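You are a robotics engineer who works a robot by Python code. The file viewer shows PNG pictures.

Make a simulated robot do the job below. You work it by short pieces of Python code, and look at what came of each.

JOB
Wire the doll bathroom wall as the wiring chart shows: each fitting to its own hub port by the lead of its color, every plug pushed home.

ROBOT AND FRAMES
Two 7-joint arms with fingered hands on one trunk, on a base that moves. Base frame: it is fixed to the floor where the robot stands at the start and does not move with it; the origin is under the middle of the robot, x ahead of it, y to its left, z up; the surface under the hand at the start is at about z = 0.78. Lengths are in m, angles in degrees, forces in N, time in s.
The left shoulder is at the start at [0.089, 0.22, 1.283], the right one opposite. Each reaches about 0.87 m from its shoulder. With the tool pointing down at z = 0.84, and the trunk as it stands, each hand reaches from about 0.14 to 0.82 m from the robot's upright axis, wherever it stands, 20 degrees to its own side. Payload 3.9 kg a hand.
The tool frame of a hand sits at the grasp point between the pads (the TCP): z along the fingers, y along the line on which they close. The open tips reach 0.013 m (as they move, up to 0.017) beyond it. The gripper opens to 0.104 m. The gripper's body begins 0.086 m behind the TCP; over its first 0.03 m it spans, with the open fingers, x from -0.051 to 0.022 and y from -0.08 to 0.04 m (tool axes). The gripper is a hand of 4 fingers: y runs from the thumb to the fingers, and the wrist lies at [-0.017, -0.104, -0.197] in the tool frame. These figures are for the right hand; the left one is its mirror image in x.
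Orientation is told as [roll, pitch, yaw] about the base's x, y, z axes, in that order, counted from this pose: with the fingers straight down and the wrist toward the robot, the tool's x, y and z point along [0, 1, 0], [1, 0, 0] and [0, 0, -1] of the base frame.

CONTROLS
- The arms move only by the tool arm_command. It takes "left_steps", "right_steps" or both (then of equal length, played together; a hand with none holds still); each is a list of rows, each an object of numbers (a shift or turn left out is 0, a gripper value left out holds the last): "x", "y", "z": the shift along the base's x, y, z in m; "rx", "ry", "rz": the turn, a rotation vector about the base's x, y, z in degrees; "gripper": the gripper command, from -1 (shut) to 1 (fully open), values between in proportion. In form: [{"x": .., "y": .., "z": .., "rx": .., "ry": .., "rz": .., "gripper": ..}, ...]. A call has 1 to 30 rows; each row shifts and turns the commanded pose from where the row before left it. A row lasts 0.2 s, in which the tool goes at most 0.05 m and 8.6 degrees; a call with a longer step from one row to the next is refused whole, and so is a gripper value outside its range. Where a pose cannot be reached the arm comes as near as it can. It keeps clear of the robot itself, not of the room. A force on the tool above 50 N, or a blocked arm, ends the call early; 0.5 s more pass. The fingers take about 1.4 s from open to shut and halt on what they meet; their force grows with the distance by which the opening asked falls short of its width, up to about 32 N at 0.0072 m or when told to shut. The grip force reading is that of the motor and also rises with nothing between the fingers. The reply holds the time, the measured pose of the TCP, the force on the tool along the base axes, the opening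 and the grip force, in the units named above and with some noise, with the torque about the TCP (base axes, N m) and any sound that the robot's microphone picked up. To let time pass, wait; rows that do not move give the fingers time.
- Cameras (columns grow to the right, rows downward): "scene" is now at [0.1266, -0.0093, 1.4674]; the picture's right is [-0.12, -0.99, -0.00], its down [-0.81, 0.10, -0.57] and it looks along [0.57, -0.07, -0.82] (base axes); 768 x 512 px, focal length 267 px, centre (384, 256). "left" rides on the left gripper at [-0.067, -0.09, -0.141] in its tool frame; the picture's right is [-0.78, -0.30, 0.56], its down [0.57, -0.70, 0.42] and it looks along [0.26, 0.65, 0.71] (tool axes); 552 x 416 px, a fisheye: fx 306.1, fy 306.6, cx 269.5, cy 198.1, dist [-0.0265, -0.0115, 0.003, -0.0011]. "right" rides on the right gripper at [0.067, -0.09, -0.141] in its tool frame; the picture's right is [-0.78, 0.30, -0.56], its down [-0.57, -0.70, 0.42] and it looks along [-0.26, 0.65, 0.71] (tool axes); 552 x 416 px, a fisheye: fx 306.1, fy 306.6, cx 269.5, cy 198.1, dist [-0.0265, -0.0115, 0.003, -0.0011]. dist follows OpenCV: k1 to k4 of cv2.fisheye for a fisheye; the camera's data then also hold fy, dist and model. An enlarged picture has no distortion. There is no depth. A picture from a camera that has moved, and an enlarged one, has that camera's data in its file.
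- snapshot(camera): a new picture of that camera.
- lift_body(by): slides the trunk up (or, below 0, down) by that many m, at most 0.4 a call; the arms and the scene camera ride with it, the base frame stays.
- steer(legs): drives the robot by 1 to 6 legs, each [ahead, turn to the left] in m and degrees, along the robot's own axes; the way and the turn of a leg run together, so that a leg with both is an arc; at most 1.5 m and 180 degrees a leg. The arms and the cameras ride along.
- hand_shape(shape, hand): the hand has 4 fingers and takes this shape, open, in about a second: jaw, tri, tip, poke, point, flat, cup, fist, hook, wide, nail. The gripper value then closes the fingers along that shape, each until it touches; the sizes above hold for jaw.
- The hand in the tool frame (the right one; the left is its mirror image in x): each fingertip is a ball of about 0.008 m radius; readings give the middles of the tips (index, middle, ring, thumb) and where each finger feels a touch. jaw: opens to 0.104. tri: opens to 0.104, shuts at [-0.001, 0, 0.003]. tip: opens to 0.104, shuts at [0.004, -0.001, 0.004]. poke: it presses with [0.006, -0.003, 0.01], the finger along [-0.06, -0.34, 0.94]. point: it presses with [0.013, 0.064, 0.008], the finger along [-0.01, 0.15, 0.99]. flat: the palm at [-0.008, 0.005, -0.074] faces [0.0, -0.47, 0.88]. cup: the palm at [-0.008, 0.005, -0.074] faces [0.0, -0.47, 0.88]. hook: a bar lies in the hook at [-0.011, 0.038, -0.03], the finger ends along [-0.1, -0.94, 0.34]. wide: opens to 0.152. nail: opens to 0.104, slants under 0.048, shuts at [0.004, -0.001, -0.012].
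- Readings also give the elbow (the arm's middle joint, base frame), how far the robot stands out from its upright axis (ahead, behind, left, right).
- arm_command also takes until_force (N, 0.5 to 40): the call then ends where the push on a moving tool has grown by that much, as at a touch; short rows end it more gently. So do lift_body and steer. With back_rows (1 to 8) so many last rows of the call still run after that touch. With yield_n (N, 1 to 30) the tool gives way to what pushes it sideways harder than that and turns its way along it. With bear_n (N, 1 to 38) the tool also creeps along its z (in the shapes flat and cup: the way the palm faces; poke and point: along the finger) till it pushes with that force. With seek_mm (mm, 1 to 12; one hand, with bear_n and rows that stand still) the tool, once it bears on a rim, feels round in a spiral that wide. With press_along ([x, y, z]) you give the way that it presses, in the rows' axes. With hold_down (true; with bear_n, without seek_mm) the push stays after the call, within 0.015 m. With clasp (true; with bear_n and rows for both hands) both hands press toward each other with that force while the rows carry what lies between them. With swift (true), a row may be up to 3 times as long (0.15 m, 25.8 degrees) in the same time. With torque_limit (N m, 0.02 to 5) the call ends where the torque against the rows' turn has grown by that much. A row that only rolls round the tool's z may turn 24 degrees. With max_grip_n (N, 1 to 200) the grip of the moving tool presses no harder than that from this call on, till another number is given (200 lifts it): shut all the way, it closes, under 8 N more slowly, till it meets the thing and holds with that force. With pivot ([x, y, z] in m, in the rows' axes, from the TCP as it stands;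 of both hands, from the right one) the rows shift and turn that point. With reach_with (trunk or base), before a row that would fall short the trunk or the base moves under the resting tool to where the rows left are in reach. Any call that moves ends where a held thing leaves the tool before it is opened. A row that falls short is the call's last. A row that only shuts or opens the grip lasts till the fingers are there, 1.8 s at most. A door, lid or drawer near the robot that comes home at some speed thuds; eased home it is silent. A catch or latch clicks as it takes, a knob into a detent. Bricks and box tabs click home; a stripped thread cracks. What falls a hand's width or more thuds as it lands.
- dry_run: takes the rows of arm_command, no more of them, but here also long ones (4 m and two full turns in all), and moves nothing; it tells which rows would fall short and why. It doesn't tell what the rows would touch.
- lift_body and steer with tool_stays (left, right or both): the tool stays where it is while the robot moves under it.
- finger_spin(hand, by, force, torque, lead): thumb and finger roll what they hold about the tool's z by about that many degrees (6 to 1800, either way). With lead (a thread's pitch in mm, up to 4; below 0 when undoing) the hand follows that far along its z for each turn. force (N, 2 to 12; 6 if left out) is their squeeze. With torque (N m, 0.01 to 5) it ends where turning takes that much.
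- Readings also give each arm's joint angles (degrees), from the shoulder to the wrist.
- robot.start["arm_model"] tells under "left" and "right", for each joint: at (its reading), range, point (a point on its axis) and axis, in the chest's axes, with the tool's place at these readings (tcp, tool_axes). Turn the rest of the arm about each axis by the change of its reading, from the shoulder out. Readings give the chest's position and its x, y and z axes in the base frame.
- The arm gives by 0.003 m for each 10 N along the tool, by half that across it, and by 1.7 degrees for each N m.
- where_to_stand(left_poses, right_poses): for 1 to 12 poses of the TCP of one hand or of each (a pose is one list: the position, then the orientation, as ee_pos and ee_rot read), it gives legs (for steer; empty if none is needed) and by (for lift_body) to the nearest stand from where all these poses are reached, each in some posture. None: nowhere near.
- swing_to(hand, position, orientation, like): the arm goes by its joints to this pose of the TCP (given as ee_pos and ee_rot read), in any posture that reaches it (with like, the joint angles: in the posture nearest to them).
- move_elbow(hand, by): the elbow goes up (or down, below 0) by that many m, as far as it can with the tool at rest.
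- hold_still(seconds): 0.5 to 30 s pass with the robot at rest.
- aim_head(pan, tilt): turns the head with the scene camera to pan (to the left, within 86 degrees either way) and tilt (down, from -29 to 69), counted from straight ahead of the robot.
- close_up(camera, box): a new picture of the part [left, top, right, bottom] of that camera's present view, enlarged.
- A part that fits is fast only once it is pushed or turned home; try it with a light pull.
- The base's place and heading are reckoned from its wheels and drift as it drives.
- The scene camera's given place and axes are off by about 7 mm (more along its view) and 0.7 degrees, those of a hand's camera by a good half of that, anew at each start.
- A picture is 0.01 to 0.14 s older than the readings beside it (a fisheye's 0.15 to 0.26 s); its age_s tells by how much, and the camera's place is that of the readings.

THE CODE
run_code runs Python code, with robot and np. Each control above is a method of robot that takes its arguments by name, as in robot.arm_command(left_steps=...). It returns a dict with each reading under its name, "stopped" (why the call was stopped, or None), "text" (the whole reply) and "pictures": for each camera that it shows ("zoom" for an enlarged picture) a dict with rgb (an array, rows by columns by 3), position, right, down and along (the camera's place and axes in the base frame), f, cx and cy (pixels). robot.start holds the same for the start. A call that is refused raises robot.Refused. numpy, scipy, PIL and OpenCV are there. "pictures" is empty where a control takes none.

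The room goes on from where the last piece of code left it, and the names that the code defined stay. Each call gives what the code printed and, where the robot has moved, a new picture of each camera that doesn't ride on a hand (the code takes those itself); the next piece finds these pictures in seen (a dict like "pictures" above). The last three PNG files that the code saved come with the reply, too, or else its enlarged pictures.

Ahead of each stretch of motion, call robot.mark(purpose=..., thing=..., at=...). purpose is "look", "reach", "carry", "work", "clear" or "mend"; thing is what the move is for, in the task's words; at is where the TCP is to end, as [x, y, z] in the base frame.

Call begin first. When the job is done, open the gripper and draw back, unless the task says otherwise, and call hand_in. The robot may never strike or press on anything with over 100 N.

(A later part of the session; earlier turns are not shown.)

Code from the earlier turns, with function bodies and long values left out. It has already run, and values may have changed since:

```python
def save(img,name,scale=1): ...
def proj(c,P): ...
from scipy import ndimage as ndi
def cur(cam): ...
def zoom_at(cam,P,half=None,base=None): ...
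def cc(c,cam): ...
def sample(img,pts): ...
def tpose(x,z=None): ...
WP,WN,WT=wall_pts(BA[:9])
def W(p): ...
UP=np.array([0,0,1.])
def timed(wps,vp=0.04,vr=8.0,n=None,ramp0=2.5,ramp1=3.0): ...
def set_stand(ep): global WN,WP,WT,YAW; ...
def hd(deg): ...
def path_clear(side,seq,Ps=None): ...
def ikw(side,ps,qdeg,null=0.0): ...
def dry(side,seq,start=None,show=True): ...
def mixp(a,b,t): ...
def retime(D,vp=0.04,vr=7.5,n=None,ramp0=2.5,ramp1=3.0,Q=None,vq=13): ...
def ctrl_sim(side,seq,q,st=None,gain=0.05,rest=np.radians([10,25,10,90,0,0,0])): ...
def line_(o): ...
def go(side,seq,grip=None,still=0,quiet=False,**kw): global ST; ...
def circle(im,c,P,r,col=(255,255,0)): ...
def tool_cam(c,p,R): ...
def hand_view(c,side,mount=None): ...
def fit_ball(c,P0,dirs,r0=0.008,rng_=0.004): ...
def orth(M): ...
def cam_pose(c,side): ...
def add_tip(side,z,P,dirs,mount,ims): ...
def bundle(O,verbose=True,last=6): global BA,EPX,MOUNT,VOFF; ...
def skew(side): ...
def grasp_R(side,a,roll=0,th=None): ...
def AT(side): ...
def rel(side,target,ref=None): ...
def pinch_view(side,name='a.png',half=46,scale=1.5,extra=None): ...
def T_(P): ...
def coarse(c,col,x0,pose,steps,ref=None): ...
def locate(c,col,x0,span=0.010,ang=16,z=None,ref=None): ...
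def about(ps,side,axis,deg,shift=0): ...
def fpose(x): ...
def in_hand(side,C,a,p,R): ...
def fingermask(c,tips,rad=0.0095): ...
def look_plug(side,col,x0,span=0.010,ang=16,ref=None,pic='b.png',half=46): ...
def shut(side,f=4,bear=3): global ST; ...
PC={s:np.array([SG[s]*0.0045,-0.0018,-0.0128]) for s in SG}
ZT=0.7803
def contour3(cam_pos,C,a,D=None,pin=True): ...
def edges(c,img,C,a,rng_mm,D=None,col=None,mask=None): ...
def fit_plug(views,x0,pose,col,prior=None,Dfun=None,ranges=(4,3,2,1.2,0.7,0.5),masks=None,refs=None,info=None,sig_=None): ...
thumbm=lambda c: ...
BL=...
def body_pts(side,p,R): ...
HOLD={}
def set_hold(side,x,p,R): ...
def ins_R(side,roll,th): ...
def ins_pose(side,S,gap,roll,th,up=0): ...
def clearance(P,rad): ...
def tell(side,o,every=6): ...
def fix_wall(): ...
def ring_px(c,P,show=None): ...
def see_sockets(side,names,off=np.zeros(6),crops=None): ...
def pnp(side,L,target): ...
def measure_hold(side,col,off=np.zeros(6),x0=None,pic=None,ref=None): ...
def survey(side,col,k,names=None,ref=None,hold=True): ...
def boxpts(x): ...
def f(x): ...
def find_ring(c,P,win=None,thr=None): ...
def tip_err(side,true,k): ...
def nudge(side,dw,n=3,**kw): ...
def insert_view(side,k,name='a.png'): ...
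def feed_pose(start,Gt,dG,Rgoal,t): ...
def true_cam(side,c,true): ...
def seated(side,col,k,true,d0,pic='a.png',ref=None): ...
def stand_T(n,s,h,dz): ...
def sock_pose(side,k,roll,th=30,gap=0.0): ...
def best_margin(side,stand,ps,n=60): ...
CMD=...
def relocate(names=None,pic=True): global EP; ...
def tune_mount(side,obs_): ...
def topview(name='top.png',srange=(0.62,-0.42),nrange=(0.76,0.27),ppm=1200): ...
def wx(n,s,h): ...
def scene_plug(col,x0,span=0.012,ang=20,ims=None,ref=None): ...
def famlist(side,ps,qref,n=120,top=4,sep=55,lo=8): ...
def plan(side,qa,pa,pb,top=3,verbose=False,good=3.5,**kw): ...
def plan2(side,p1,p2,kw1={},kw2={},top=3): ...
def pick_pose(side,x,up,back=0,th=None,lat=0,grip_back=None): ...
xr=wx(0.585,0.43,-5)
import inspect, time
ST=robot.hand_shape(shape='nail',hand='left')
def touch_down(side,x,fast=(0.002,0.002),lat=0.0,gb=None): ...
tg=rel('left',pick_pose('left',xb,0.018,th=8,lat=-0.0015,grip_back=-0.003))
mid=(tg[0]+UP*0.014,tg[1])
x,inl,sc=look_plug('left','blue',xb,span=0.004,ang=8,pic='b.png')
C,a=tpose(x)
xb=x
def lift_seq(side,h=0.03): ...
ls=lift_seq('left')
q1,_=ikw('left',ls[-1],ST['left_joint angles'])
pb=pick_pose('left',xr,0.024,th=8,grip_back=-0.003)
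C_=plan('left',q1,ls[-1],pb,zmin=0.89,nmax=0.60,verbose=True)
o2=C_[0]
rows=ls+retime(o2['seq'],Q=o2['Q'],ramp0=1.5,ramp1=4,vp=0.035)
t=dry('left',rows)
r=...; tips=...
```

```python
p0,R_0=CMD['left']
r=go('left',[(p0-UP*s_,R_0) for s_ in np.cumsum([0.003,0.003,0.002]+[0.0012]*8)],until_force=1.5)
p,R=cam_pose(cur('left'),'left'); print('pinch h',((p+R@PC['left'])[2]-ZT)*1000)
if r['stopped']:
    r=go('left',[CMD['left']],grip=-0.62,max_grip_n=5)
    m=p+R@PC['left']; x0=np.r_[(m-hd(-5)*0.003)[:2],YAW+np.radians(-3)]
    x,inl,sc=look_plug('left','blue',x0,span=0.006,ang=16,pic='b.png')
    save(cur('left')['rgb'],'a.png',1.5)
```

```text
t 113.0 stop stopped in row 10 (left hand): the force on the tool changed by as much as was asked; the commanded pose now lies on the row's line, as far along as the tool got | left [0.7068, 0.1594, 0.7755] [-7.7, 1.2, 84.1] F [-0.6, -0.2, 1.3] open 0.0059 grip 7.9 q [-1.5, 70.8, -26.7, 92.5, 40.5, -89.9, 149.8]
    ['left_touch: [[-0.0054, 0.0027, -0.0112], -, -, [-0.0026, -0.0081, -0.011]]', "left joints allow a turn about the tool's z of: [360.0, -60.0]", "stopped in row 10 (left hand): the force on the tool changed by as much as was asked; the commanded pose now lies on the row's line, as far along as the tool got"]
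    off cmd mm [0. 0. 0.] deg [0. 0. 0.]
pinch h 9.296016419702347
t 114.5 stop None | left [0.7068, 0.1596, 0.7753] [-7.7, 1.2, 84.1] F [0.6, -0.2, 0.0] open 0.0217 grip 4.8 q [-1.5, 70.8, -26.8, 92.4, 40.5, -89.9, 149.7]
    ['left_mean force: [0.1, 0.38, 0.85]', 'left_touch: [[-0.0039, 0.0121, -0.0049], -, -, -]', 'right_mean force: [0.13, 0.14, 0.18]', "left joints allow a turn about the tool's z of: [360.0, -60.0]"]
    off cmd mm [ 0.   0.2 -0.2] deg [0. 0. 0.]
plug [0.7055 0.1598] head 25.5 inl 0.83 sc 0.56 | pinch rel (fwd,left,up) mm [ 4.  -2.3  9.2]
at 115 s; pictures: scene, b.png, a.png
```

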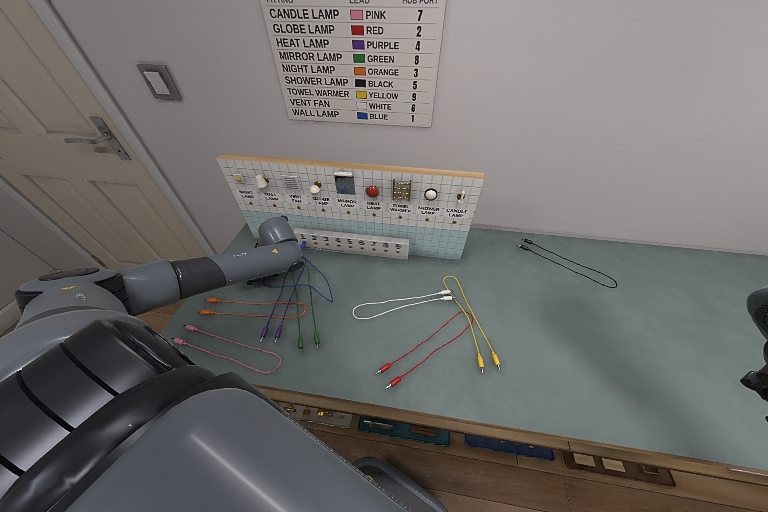

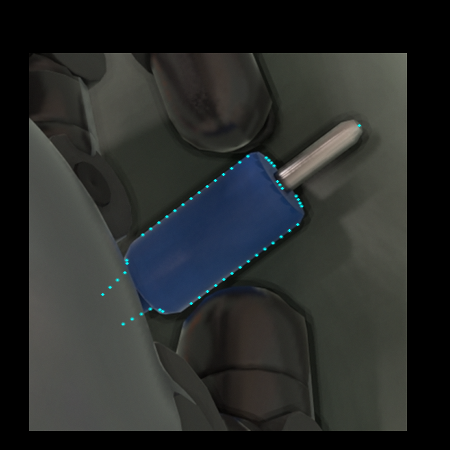

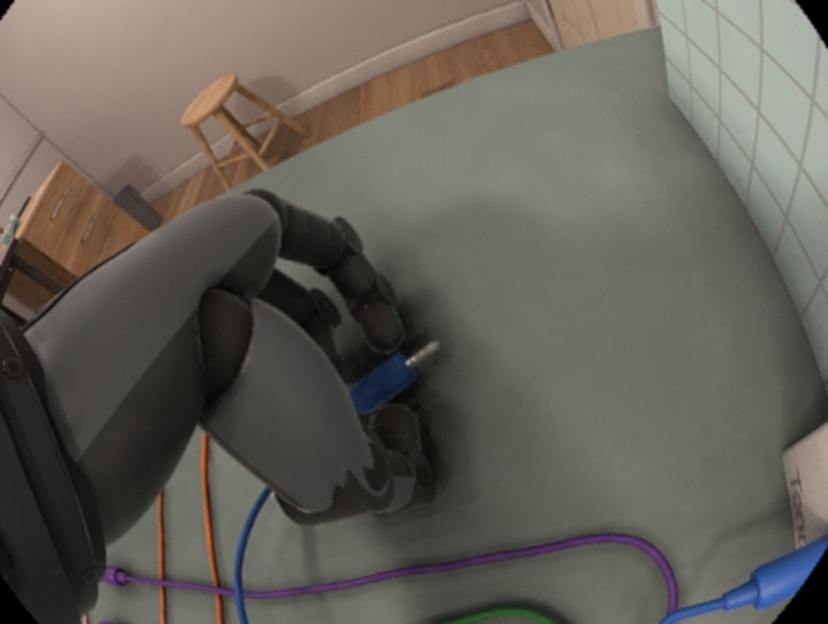

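```python
xb=x; xg=xb.copy(); xg[2]+=np.radians(3)
tg=rel('left',pick_pose('left',xg,0.015,th=25))
p0,R_0=CMD['left']; mid=about(CMD['left'],'left',UP,0,UP*0.005)
def pinch_path(side,a,b,n,lift=0.0):
    ca=a[0]+a[1]@PC[side]; cb=b[0]+b[1]@PC[side]; out=[]
    for k in range(1,n+1):
        t=k/n; t=t*t*(3-2*t)*0.6+0.4*t; R=mixp(a,b,t)[1]; c=ca+(cb-ca)*t+UP*lift*np.sin(np.pi*min(1,k/n))**0.7*(k<n); out.append((c-R@PC[side],R))
    return out
seq=pinch_path('left',CMD['left'],tg,7,0.004); t=dry('left',seq)
if t.startswith('every'):
    robot.mark(purpose='reach',thing='blue lead, free plug (slanted grip)',at=[float(v) for v in tg[0]-UP*0.006])
    r=go('left',seq)
    x,inl,sc=look_plug('left','blue',xb,span=0.008,ang=24,pic='b.png')
    save(cur('left')['rgb'],'a.png',1.5)
```

```text
every row is in reach
t 116.4 stop None | left [0.7037, 0.16, 0.781] [-23.8, 8.1, 116.4] F [-0.3, 0.8, -0.8] open 0.0197 grip 0.1 q [-3.0, 48.1, -7.2, 88.4, 20.6, -104.5, 172.5]
    ["left joints allow a turn about the tool's z of: [160.0, -90.0]"]
    off cmd mm [2.3 0.2 0.1] deg [-0.03 -0.04  0.06]
plug [0.7054 0.16  ] head 26.3 inl 0.79 sc 0.77 | pinch rel (fwd,left,up) mm [-4.   1.4 15. ]
at 116 s; pictures: scene, b.png, a.png
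```

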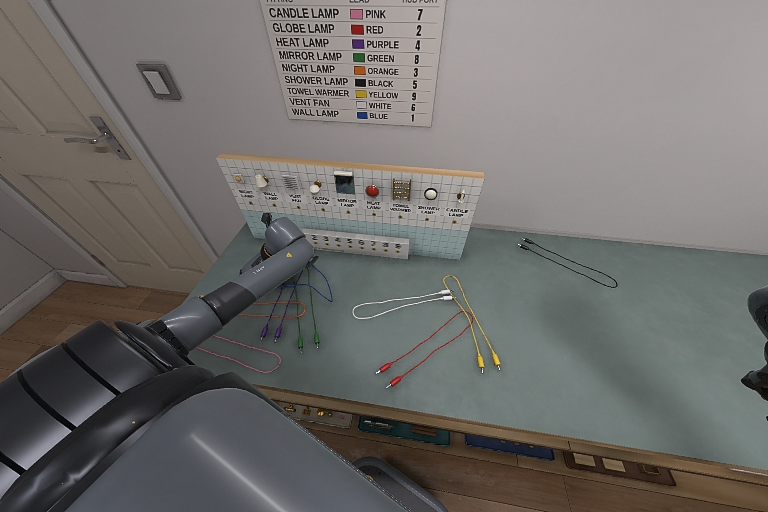

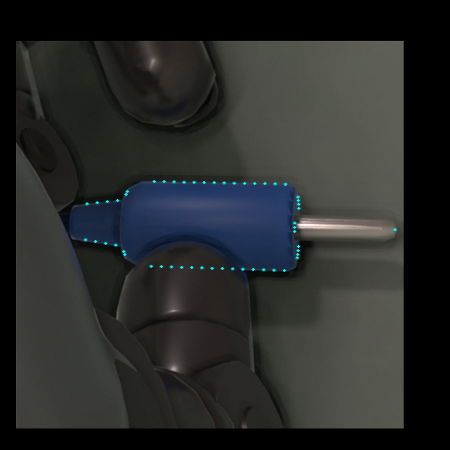

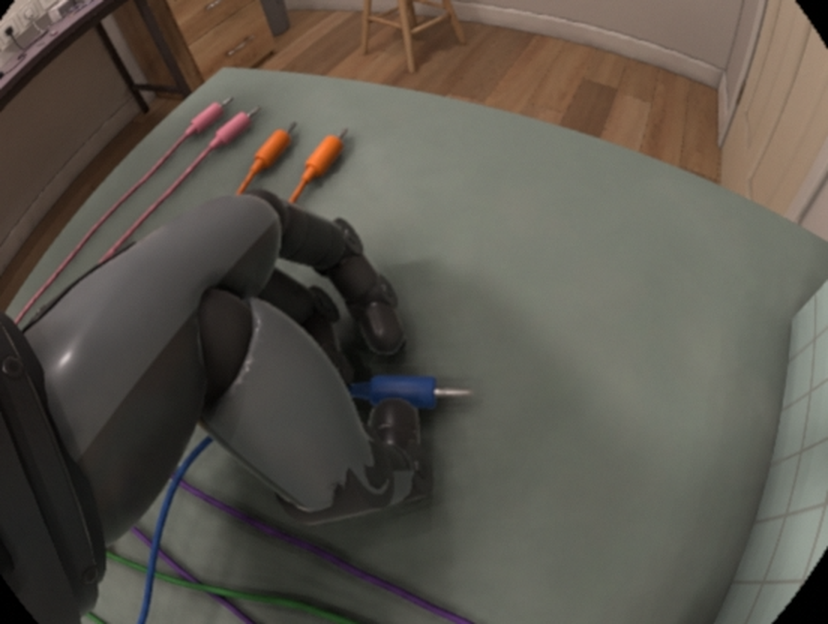

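```python
xb=x
r=touch_down('left',xb,fast=(0.002,))
p,R=cam_pose(cur('left'),'left'); h=(p+R@PC['left'])[2]-ZT
if r['stopped'] and h<0.0115: r=shut('left',5,2.5)
x,inl,sc=look_plug('left','blue',xb,span=0.004,ang=12,pic='b.png')
p,R=cam_pose(cur('left'),'left'); C,a=tpose(x); set_hold('left',np.r_[C,x[2],0],p,R); in_hand('left',C,a,p,R)
z,p,R,tips=pinch_view('left')
for k in('f2',):
  for roll in(-15,0,10,20,30):
    print(k,roll,[(th,gap,min((v,n_) for n_,v in path_clear('left',[ins_pose('left',WP[k],gap,roll,th)]).items())) for th,gap in((25,0),(28,0),(28,-0.014),(33,-0.014),(38,-0.014))],best_margin('left',(0,0,-21.5,-0.06),ins_pose('left',WP[k],0,roll,30)))
print(BL)
```

```text
t 118.0 stop stopped in row 6 (left hand): the force on the tool changed by as much as was asked; the commanded pose now lies on the row's line, as far along as the tool got | left [0.7005, 0.1582, 0.7778] [-24.0, 8.0, 116.3] F [0.6, -0.1, 1.8] open 0.0198 grip 0.0 q [-2.4, 42.3, -3.2, 86.8, 13.5, -105.2, 168.3]
    ['left_touch: [[-0.0045, 0.0197, -0.0048], -, -, -]', "left joints allow a turn about the tool's z of: [160.0, -90.0]", "stopped in row 6 (left hand): the force on the tool changed by as much as was asked; the commanded pose now lies on the row's line, as far along as the tool got"]
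    off cmd mm [0. 0. 0.] deg [0. 0. 0.]
   pinch height mm 10.5 torque [-0.02, -0.01, -0.02]
t 120.0 stop None | left [0.7024, 0.1576, 0.7762] [-24.0, 8.1, 116.3] F [0.2, -0.2, 2.7] open 0.0066 grip 4.8 q [-2.2, 42.2, -3.3, 86.5, 13.4, -105.1, 168.4]
    ['left_mean force: [0.63, 0.15, 2.94]', 'left_touch: [[-0.0046, 0.0033, -0.0106], -, -, [-0.0003, -0.0077, -0.0079]]', 'right_mean force: [-0.3, -0.02, -0.32]', "left joints allow a turn about the tool's z of: [160.0, -90.0]"]
[[-0.0079, 0.0076, -0.0126], [0.0109, -0.003, -0.0546], [0.0301, -0.0053, -0.0623], [-0.0004, -0.0145, -0.0128]]
   pinch height mm 9.1
plug [0.7074 0.1595] head 30.2 inl 0.73 sc 0.77 | pinch rel (fwd,left,up) mm [-5.8  0.3  9.1]
  plug centre from pinch (fwd,left,up) mm [ 5.8 -0.2 -3.2] tilt 25.2 side 1.5
f2 -15 [(25, 0, (-0.007, 'wall')), (28, 0, (-0.003, 'wall')), (28, -0.014, (-0.008, 'wall')), (33, -0.014, (-0.004, 'wall')), (38, -0.014, (0.001, 'lamps'))] 39
f2 0 [(25, 0, (-0.005, 'lamps')), (28, 0, (-0.001, 'lamps')), (28, -0.014, (-0.011, 'lamps')), (33, -0.014, (-0.005, 'lamps')), (38, -0.014, (0.003, 'lamps'))] 42
f2 10 [(25, 0, (-0.01, 'lamps')), (28, 0, (-0.005, 'lamps')), (28, -0.014, (-0.019, 'lamps')), (33, -0.014, (-0.011, 'lamps')), (38, -0.014, (-0.002, 'lamps'))] 43
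f2 20 [(25, 0, (-0.01, 'lamps')), (28, 0, (-0.006, 'lamps')), (28, -0.014, (-0.02, 'lamps')), (33, -0.014, (-0.012, 'lamps')), (38, -0.014, (-0.004, 'lamps'))] 49
f2 30 [(25, 0, (-0.01, 'lamps')), (28, 0, (-0.005, 'lamps')), (28, -0.014, (-0.019, 'lamps')), (33, -0.014, (-0.012, 'lamps')), (38, -0.014, (-0.004, 'lamps'))] 51
[[ 0.0045 -0.002  -0.013   0.011 ]
 [ 0.011   0.03   -0.018   0.011 ]
 [ 0.012   0.042  -0.045   0.012 ]
 [-0.004  -0.036  -0.02    0.012 ]
 [ 0.     -0.04   -0.05    0.016 ]
 [-0.034   0.027  -0.037   0.013 ]
 [ 0.012   0.024  -0.081   0.014 ]
 [-0.038   0.02   -0.085   0.015 ]
 [-0.008  -0.03   -0.1     0.033 ]
 [ 0.069  -0.096  -0.148   0.019 ]
 [-0.017  -0.07   -0.153   0.045 ]
 [-0.017  -0.104  -0.197   0.05  ]]
at 120 s; pictures: scene, b.png, a.png
```

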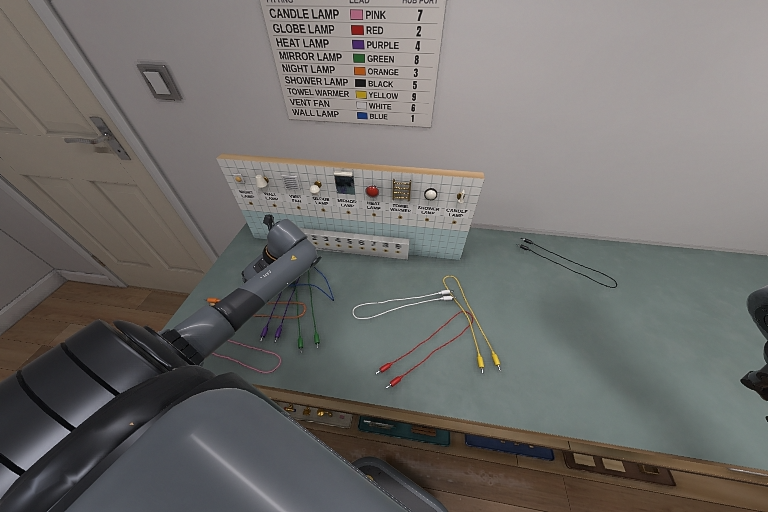

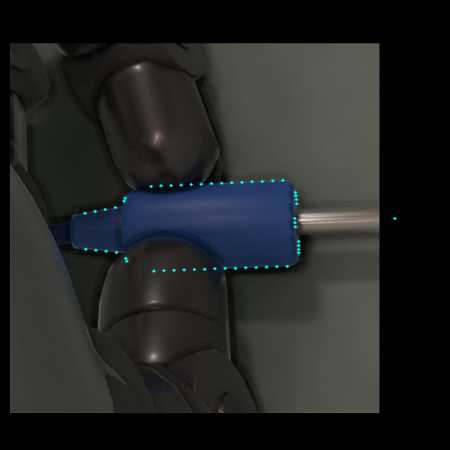

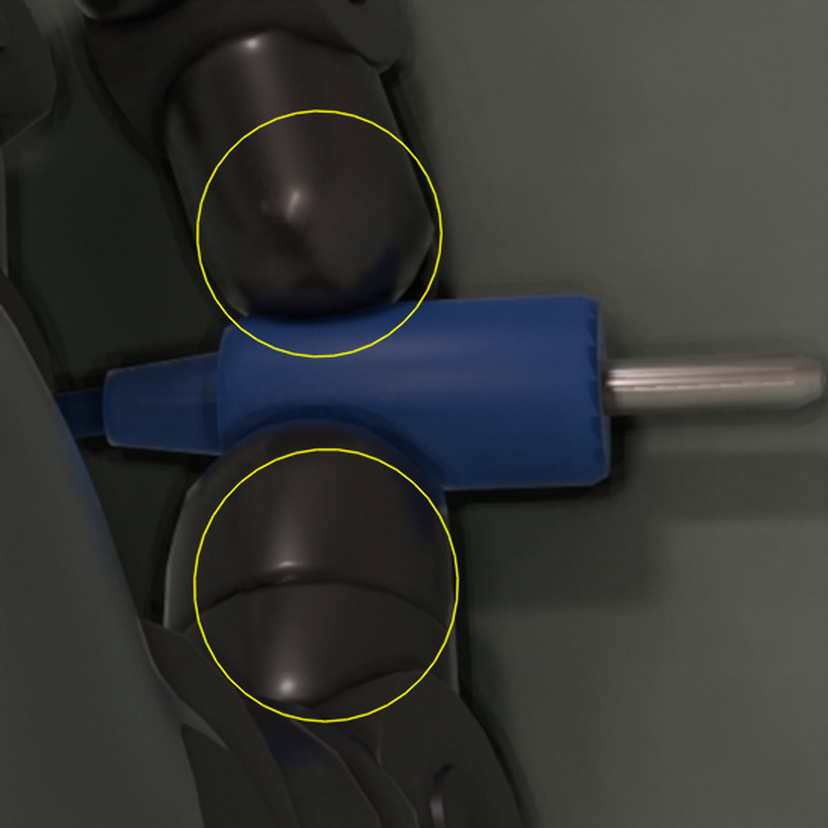

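```python
def who(side,ps):
    P,rad=body_pts(side,*ps); out=[]
    for i in range(len(P)):
        c=clearance(P[i:i+1],rad[i:i+1]); k=min(c,key=c.get); out.append((round(c[k]*1000),i,k))
    return [o for o in sorted(out) if o[1]!=0][:3]
for roll in(-35,-25,-18,-12,-6,0):
    print(roll,[(th,who('left',ins_pose('left',WP['f2'],gap,roll,th))[:2]) for th,gap in((28,0),(31,0),(35,-0.014),(40,-0.014))])
b=cc(cur('scene'),'scene'); z=zoom_at('scene',WP['f2']+UP*0.05,base=b); save(z['rgb'],'a.png',1.3)
z=robot.close_up(camera='scene',box=[215,190,345,277])['pictures']['zoom']; save(z['rgb'],'b.png',1.3)
```

```text
-35 [(28, [(-19, 9, 'lamps'), (12, 10, 'lamps')]), (31, [(-20, 9, 'lamps'), (18, 6, 'lamps')]), (35, [(-18, 9, 'lamps'), (6, 3, 'wall')]), (40, [(-24, 9, 'lamps'), (6, 3, 'wall')])]
-25 [(28, [(-19, 9, 'lamps'), (12, 10, 'lamps')]), (31, [(-13, 9, 'lamps'), (17, 6, 'lamps')]), (35, [(-16, 9, 'lamps'), (6, 3, 'wall')]), (40, [(-2, 9, 'lamps'), (6, 3, 'wall')])]
-18 [(28, [(-7, 9, 'wall'), (13, 6, 'lamps')]), (31, [(-4, 9, 'lamps'), (18, 6, 'lamps')]), (35, [(-6, 9, 'lamps'), (6, 3, 'wall')]), (40, [(1, 9, 'lamps'), (6, 3, 'wall')])]
-12 [(28, [(1, 9, 'wall'), (11, 8, 'lamps')]), (31, [(6, 9, 'wall'), (14, 8, 'lamps')]), (35, [(3, 9, 'wall'), (6, 3, 'wall')]), (40, [(6, 3, 'wall'), (8, 9, 'lamps')])]
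-6 [(28, [(5, 8, 'lamps'), (9, 9, 'wall')]), (31, [(9, 8, 'lamps'), (13, 9, 'wall')]), (35, [(4, 8, 'lamps'), (6, 3, 'wall')]), (40, [(6, 3, 'wall'), (11, 8, 'lamps')])]
0 [(28, [(-1, 8, 'lamps'), (16, 9, 'wall')]), (31, [(4, 8, 'lamps'), (19, 3, 'wall')]), (35, [(-1, 8, 'lamps'), (6, 3, 'wall')]), (40, [(6, 3, 'wall'), (7, 8, 'lamps')])]
at 120 s; pictures: a.png, b.png
```

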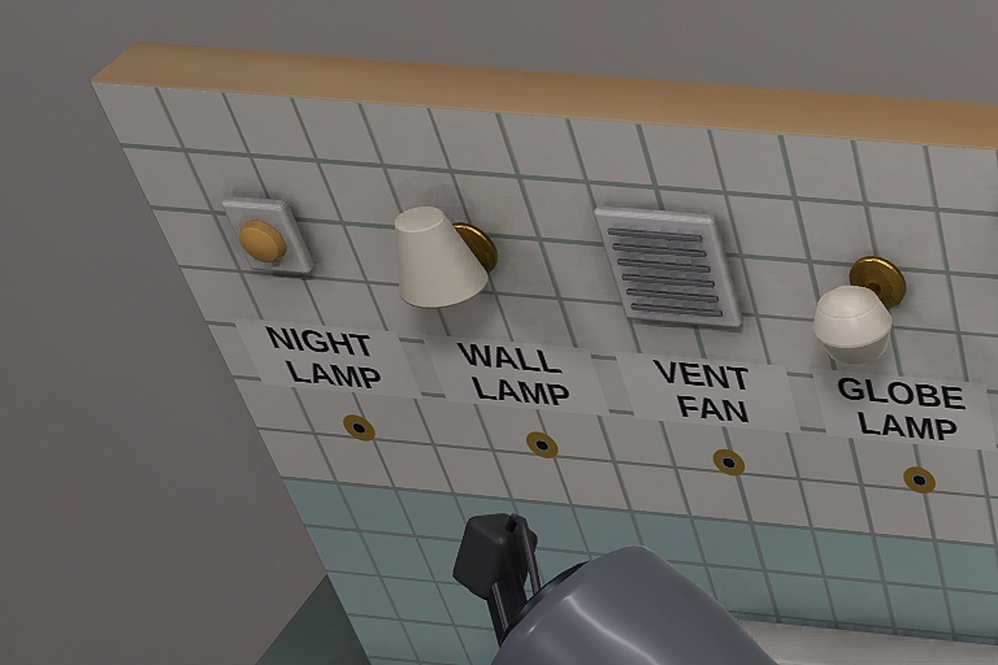

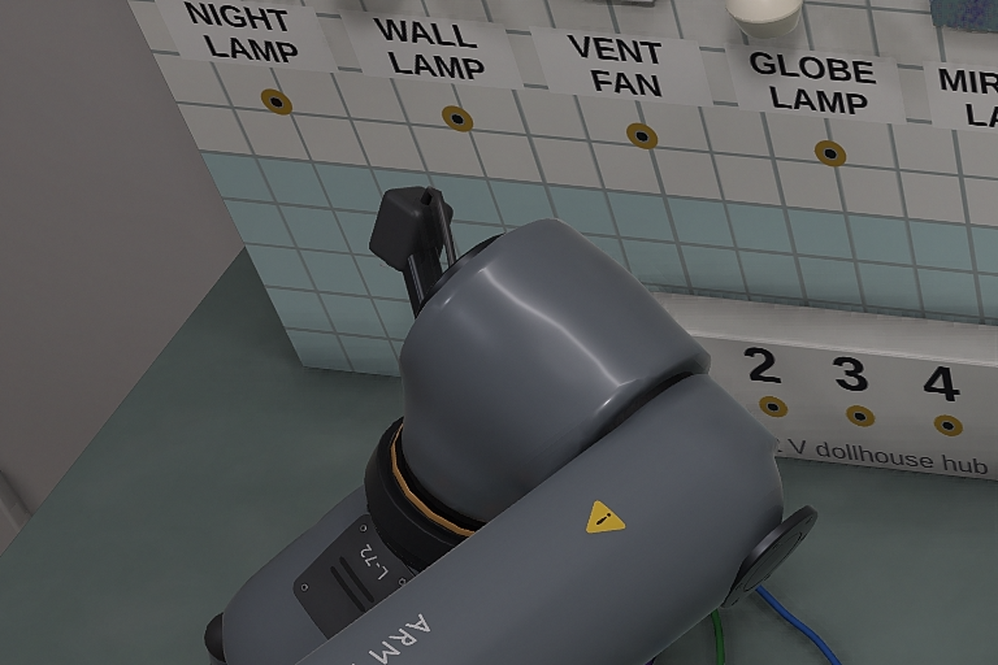

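```python
def carry_to(side,k,roll,th,gap=0.028,thing='',execute=True,top=3,**kw):
    ls=lift_seq(side); q1,_=ikw(side,ls[-1],ST[side+'_joint angles'])
    pb=ins_pose(side,WP[k],gap,roll,th); kw.setdefault('zmin',min(0.89,pb[0][2]+0.06)); kw.setdefault('nmax',0.60)
    C_=plan(side,q1,ls[-1],pb,verbose=True,top=top,**kw); o=C_[0]
    rows=ls+retime(o['seq'],Q=o['Q'],ramp0=1.5,ramp1=4.5,vp=0.035); o['all']=rows
    t=dry(side,rows); tell(side,o); o['ok']=t.startswith('every') and min(o['clear']['wall'],o['clear']['lamps'],o['clear']['hub'])>0.008
    if execute and o['ok']: run_carry(side,o,thing)
    return o
def run_carry(side,o,thing):
    robot.mark(purpose='carry',thing=thing,at=[float(v) for v in o['all'][-1][0]])
    return go(side,o['all'],grip=-1,max_grip_n=10)
o=carry_to('left','f2',-8,30,thing='blue plug to the WALL LAMP socket',zmin=0.84)
if o['ok']:
    true=survey('left','blue','f2'); save(cur('left')['rgb'],'a.png',1.5)
```

```text
('cost 1.0 mg 5 rows 10 simerr 0.000', [2, 58, -5, 96, 14, -99, 146], [2, 58, -5, 96, 14, -99, 146], 0.025)
     ('cost 1.0 mg 5 rows 10 simerr 0.000', [2, 58, -5, 96, 14, -99, 146], [2, 58, -5, 96, 14, -99, 146], 0.025)
     ('cost 11.1 mg 5 rows 55 simerr 0.000', [20, 90, -34, 86, -132, 84, -28], [20, 90, -34, 86, -132, 84, -28], 0.025)
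every row is in reach
cost 1.01 margin 5 {'wall': 0.031, 'lamps': 0.025, 'hub': 0.08, 'room': 0.211, 'table': 0.033}
     [0.579 0.426 0.824] head 28 elev 0 [  -3   44   -1   91   14 -110  167]
     [0.594 0.445 0.843] head 19 elev 2 [  -7   48    2   95   15 -103  160]
     [0.599 0.458 0.854] head 12 elev 3 [-11  50   3  97  16 -98 154]
     [0.598 0.464 0.859] head 8 elev 3 [-14  52   5  99  16 -95 151]
     [0.595 0.466 0.86 ] head 5 elev 3 [-16  53   5 100  16 -93 149]
     [0.592 0.465 0.86 ] head 3 elev 2 [-17  53   5 102  16 -93 149]
     [0.59  0.461 0.861] head 2 elev 2 [-17  54   4 102  15 -93 148]
     [0.594 0.456 0.864] head 1 elev 1 [-16  54   2 102  15 -94 148]
     [0.607 0.447 0.874] head -0 elev 1 [-13  55   0 101  14 -96 147]
     [0.636 0.434 0.897] head -1 elev 2 [ -7  57  -2  99  14 -98 147]
     [0.676 0.416 0.932] head -2 elev 5 [  2  58  -5  96  14 -99 146]
t 123.4 stop None | left [0.7861, 0.1129, 0.9156] [-31.1, 2.7, 85.1] F [0.2, 0.4, -0.2] open 0.0057 grip 4.1 q [2.1, 48.8, 1.4, 94.4, 4.1, -99.3, 138.3]
    ['left_touch: [[-0.0052, 0.0031, -0.0095], -, -, [-0.0021, -0.0078, -0.0109]]', "left joints allow a turn about the tool's z of: [360.0, -50.0]"]
    off cmd mm [-3.3  2.2 -2.6] deg [-0.23  0.02 -0.29]
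  sockets [('f2', np.float64(6.2)), ('f3', np.float64(6.2)), ('f1', np.float64(3.8))] res [[-0.01, 0.0], [0.01, -0.0]] off [-0.1 -0.8  2.9 -1.6 -4.  -5.2]
  plug centre from pinch (fwd,left,up) mm [ 5.8 -0.3 -3.1] tilt 28.2 side 3.4
  fit [0.65] coarse 0.75 res mm {4: [0.39, 0.32, 0.61, 0.61], 5: [-0.35], 6: [-0.17, -0.14, -0.02]}
  tip - socket (n,s,z) mm [-32.26   3.63  -4.95] axis yaw 1.8 elev 2.0 camera [-49. -76. 143.]
at 123 s; pictures: scene, survey.png, a.png
```

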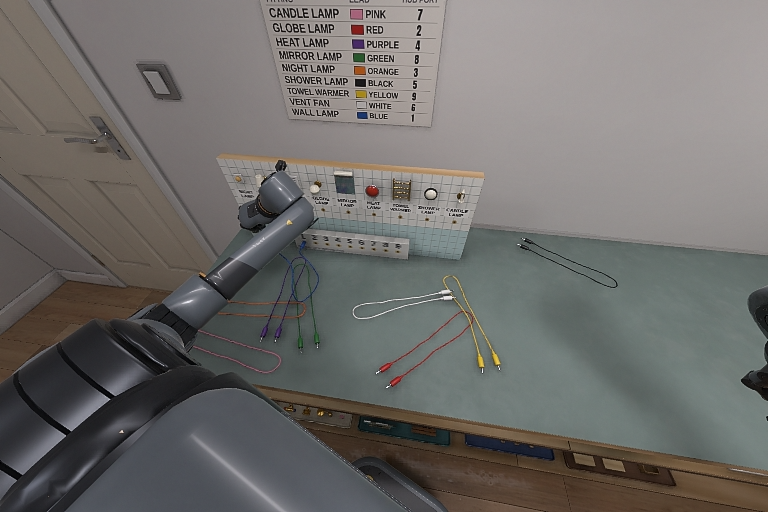

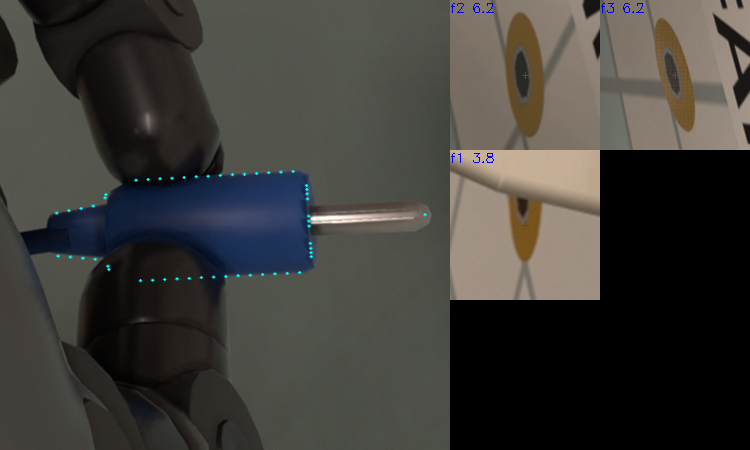

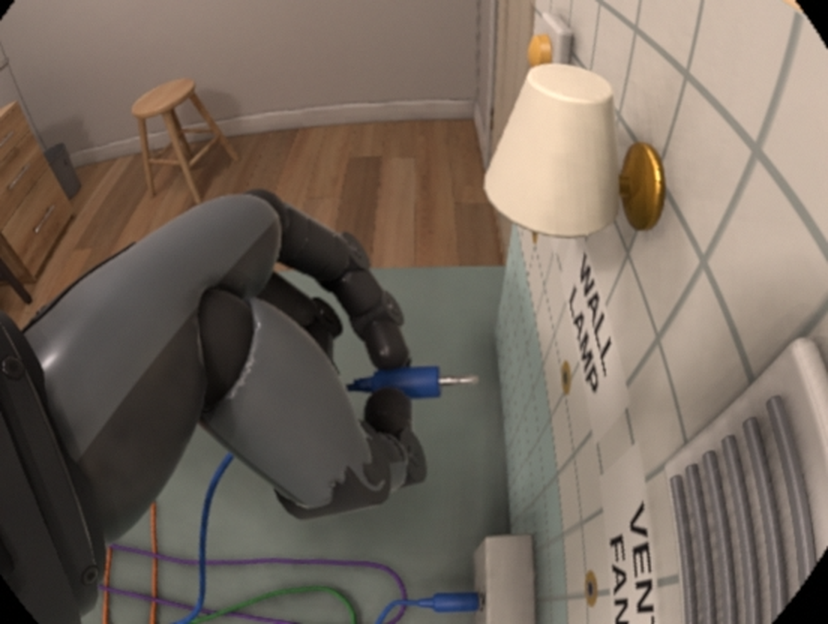

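```python
zold=z
def approach(side,k,true,gap,roll,th,n=5,**kw):
    tg=rel(side,ins_pose(side,WP[k],gap,roll,th),ref=true); a=CMD[side]; d=tg[0]-a[0]; lat=d-WN*(d@WN); seq=[]
    for i in range(1,n+1):
        t=np.sin(i/n*np.pi/2)**1.5; tl=min(1,i/max(1,n-2)); seq.append((a[0]+WN*(d@WN)*t+lat*tl,mixp(a,tg,tl)[1]))
    return go(side,seq,**kw)
robot.mark(purpose='carry',thing='blue plug to the WALL LAMP socket',at=[float(v) for v in ins_pose('left',WP['f2'],0.008,-8,31)[0]])
r=approach('left','f2',true,0.008,-8,31,until_force=3)
true=survey('left','blue','f2'); save(cur('left')['rgb'],'a.png',1.5); z=insert_view('left','f2','b.png')
```

```text
t 124.9 stop None | left [0.8099, 0.0992, 0.9224] [-32.1, 2.3, 83.3] F [0.1, -0.5, -0.1] open 0.0057 grip 4.5 q [6.3, 49.4, -0.6, 89.8, 3.7, -96.6, 137.0]
    ['left_touch: [[-0.0046, 0.003, -0.0096], -, -, [-0.002, -0.0064, -0.0096]]', "left joints allow a turn about the tool's z of: [360.0, -100.0]"]
    off cmd mm [-1.   0.5 -0.4] deg [ 0.02 -0.21  0.16]
  sockets [('f2', np.float64(6.0)), ('f1', np.float64(3.3))] res [[0.0, 0.0]] off [ 0.  0. -0. -0.  0.  0.]
  plug centre from pinch (fwd,left,up) mm [ 5.8 -0.  -3.9] tilt 28.3 side 3.4
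  fit [0.67] coarse 0.74 res mm {4: [0.31, 0.2, 0.61, 0.61], 5: [-0.39], 6: [-0.14, -0.11, 0.15]}
  tip - socket (n,s,z) mm [-5.54 -1.23  2.32] axis yaw -0.4 elev 3.0 camera [-28. -82. 150.]
at 125 s; pictures: scene, survey.png, a.png, b.png
```

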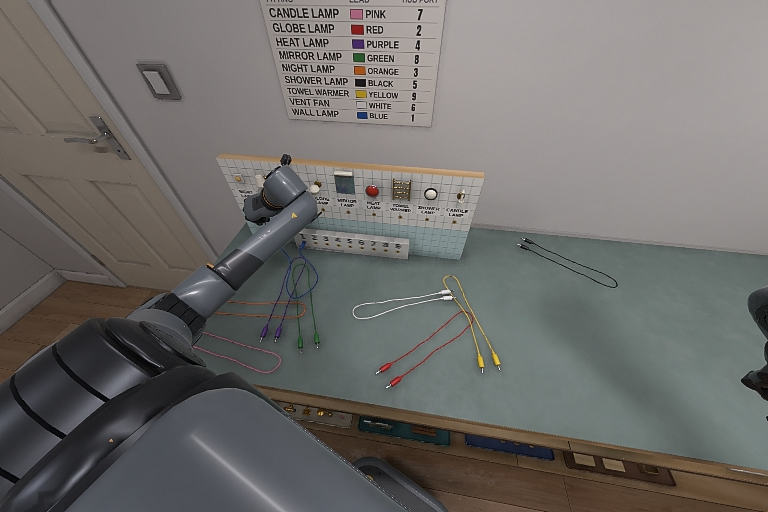

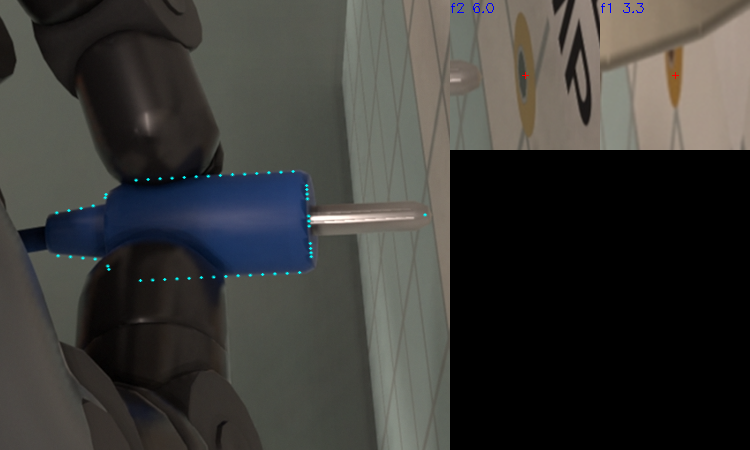

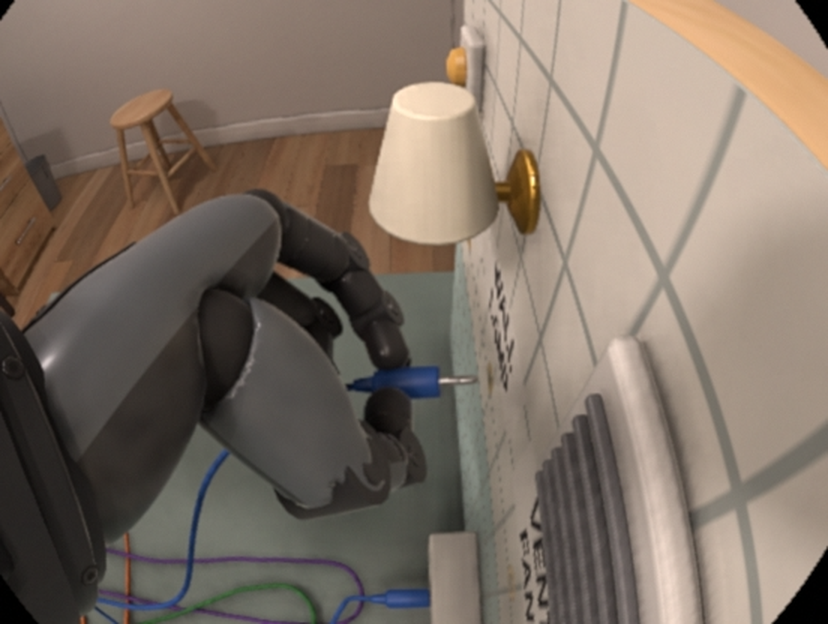

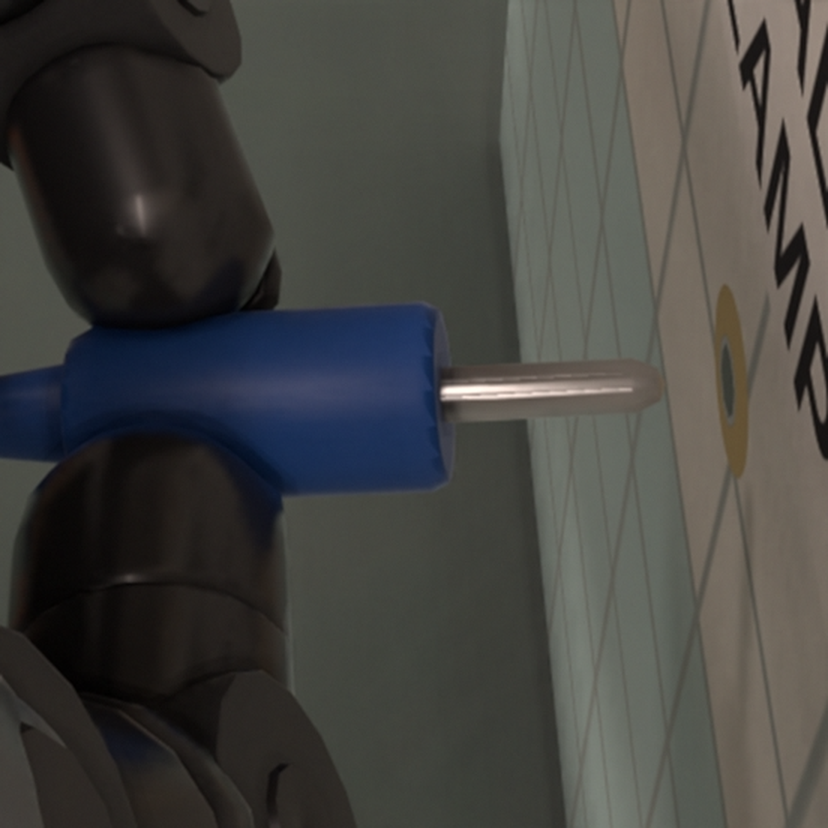

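```python
c=cc(cur('right'),'right'); d=WP['f2']-c['position']; print(W(c['position']),W(c['along']),np.degrees(np.arccos(d@c['along']/np.linalg.norm(d))),proj(c,WP['f2']))
save(c['rgb'],'a.png',1.5)
z=zoom_at('scene',WP['f2'],base=cc(cur('scene'),'scene')); save(z['rgb'],'b.png',1.2)
```

```text
[ 0.3672 -0.4867  1.172 ] [-0.4369 -0.3189 -0.8411] 104.19679889153316 [[376.9409 609.9811]]
at 125 s; pictures: a.png, b.png
```

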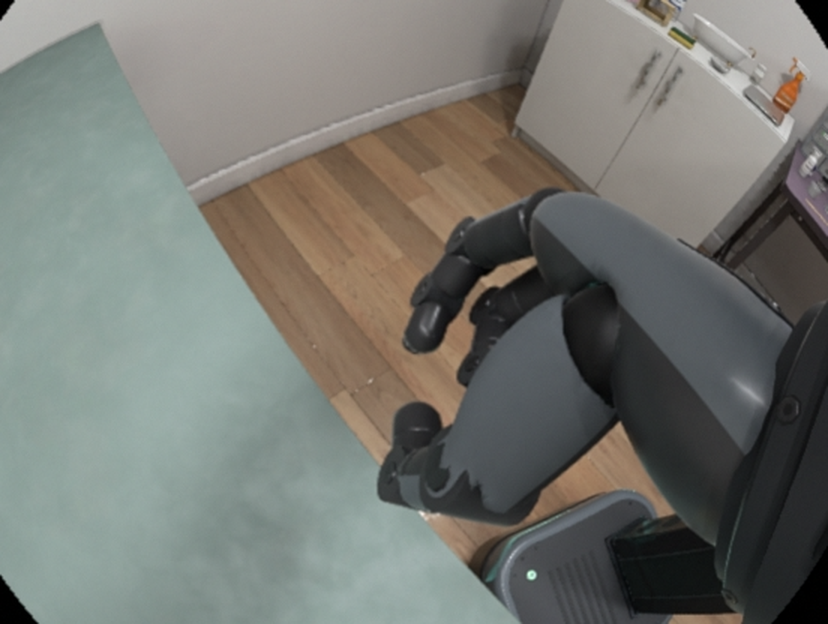

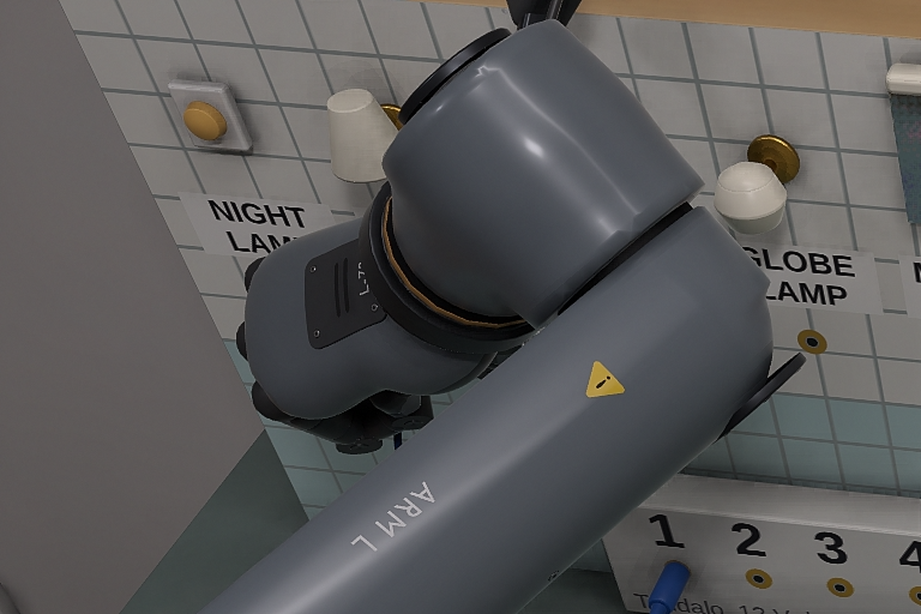

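```python
def zoom_avg(cam,P,n=6,half=46,base=None):
    base=base or cc(cur(cam),cam); Z=[zoom_at(cam,P,half=half,base=base) for _ in range(n)]
    z=dict(Z[0]); z['rgb']=np.mean([q['rgb'].astype(float) for q in Z],0)
    for k in('position','right','down','along'): z[k]=np.mean([q[k] for q in Z],0)
    z['sd']=np.std([q['rgb'].astype(float) for q in Z],0).mean(); return z
def plug_crop(z,C,a,s0=-0.022,s1=0.030,w0=0.009,ppm=22):
    v=C-z['position'];v/=np.linalg.norm(v); w=np.cross(v,a);w/=np.linalg.norm(w)
    S,T=np.meshgrid(np.arange(s0,s1,0.001/ppm),np.arange(-w0,w0,0.001/ppm)); P=C+S[...,None]*a+T[...,None]*w
    uv=proj(z,P.reshape(-1,3)).reshape(S.shape+(2,)); return np.stack([ndi.map_coordinates(z['rgb'][...,k].astype(float),[uv[...,1]-.5,uv[...,0]-.5],order=3,mode='nearest') for k in range(3)],-1)
p,R=cam_pose(cur('left'),'left'); C=p+R@HOLD['left']['C']; a=R@HOLD['left']['a']
t0=time.time(); za=cc(zoom_avg('left',C+a*0.004,n=8),'left'); print(za['sd'],za['f'],time.time()-t0)
im=plug_crop(za,C,a); zo=zold
C0,a0=tpose(xb); C0,a0=tpose(x); im0=plug_crop(zo,C0,a0)
g=lambda im:np.clip(255*(np.clip(im,0,255)/170)**0.75,0,255).astype(np.uint8)
save(np.vstack([g(im0),g(im)]),'a.png')
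save(np.hstack([g(plug_crop(zo,C0,a0,0.007,0.017,0.008,50)),g(plug_crop(za,C,a,0.007,0.017,0.008,50))]),'b.png')
for zz,CC,aa in((zo,C0,a0),(za,C,a)):
    v=zz['position']-(CC+aa*0.012); print('alpha by model',np.degrees(np.arcsin(v@aa/np.linalg.norm(v))),np.linalg.norm(v))
```

```text
1.5038809096510215 1732.9 6.519295930862427
alpha by model -43.83038335080129 0.8991563652902042
alpha by model 1.679091325700882e-07 0.16909180802352441
at 125 s; pictures: a.png, b.png
```

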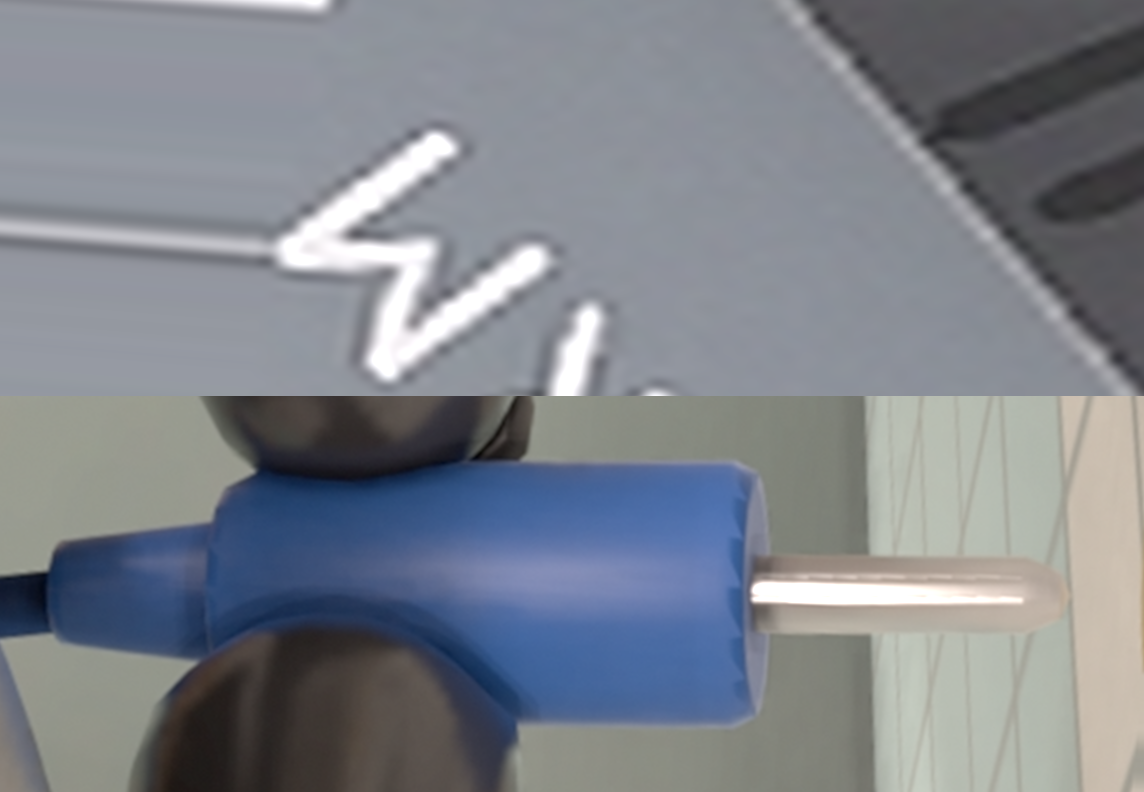

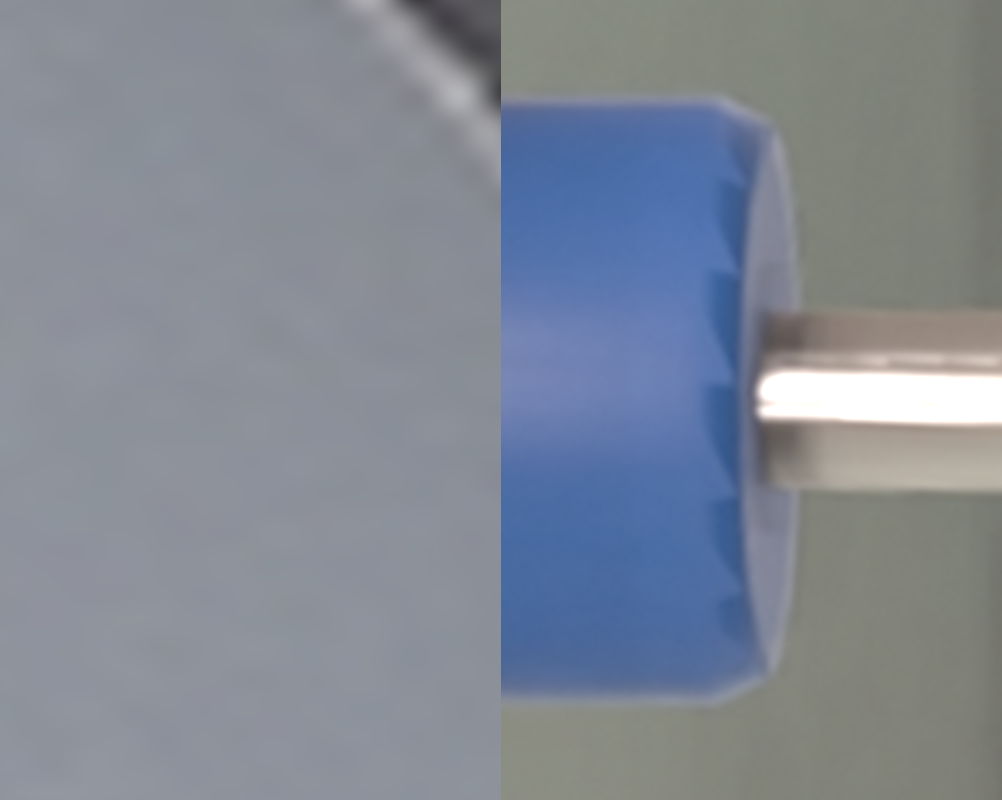

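```python
for k in WP: print(k,(W(WP[k])*1000).round(2))
def wall_o(): return WP['f5']
def wall_rect(c,srange=(0.36,-0.36),zrange=(0.135,-0.155),ppm=1500,img=None):
    S,Z=np.meshgrid(np.arange(srange[0],srange[1],-1/ppm),np.arange(zrange[0],zrange[1],-1/ppm)); P=wall_o()+S[...,None]*WT+Z[...,None]*UP
    uv=proj(c,P.reshape(-1,3)).reshape(S.shape+(2,)); H,Wd=c['rgb'].shape[:2]; ok=(uv[...,0]>1)&(uv[...,0]<Wd-1)&(uv[...,1]>1)&(uv[...,1]<H-1)&((P-c['position'])@c['along']>0.005)
    return sample(c['rgb'].astype(float),uv),ok,S[0],Z[:,0]
b=cc(cur('scene'),'scene'); out=None
for s_ in(0.27,0.09,-0.09,-0.27):
    for z_ in(0.06,-0.08):
        zz=cc(zoom_at('scene',wall_o()+WT*s_+UP*z_,base=b),'scene'); im,ok,SS,ZZ=wall_rect(zz)
        out=im*ok[...,None] if out is None else np.where(ok[...,None],im,out)
WALLIM=out; save(np.clip(out*1.4,0,255).astype(np.uint8),'a.png',1.2)
c=cc(cur('left'),'left'); im,ok,S2,Z2=wall_rect(c,(0.36,0.1),(0.135,-0.155),2500); save(np.clip(im*ok[...,None]*1.3,0,255).astype(np.uint8),'b.png')
```

```text
f1 [736.06 492.04 931.  ]
h1 [712.26 340.04 813.  ]
f2 [736.06 416.04 931.  ]
h2 [712.26 302.04 813.  ]
f3 [736.06 340.04 931.  ]
h3 [712.26 264.04 813.  ]
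f4 [736.06 264.04 931.  ]
h4 [712.26 226.04 813.  ]
f5 [736.06 188.04 931.  ]
h5 [712.26 188.04 813.  ]
f6 [736.06 112.04 931.  ]
h6 [712.26 150.04 813.  ]
f7 [736.06  36.04 931.  ]
h7 [712.26 112.04 813.  ]
f8 [736.06 -39.96 931.  ]
h8 [712.26  74.04 813.  ]
f9 [ 736.06 -115.96  931.  ]
h9 [712.26  36.04 813.  ]
at 125 s; pictures: a.png, b.png
```

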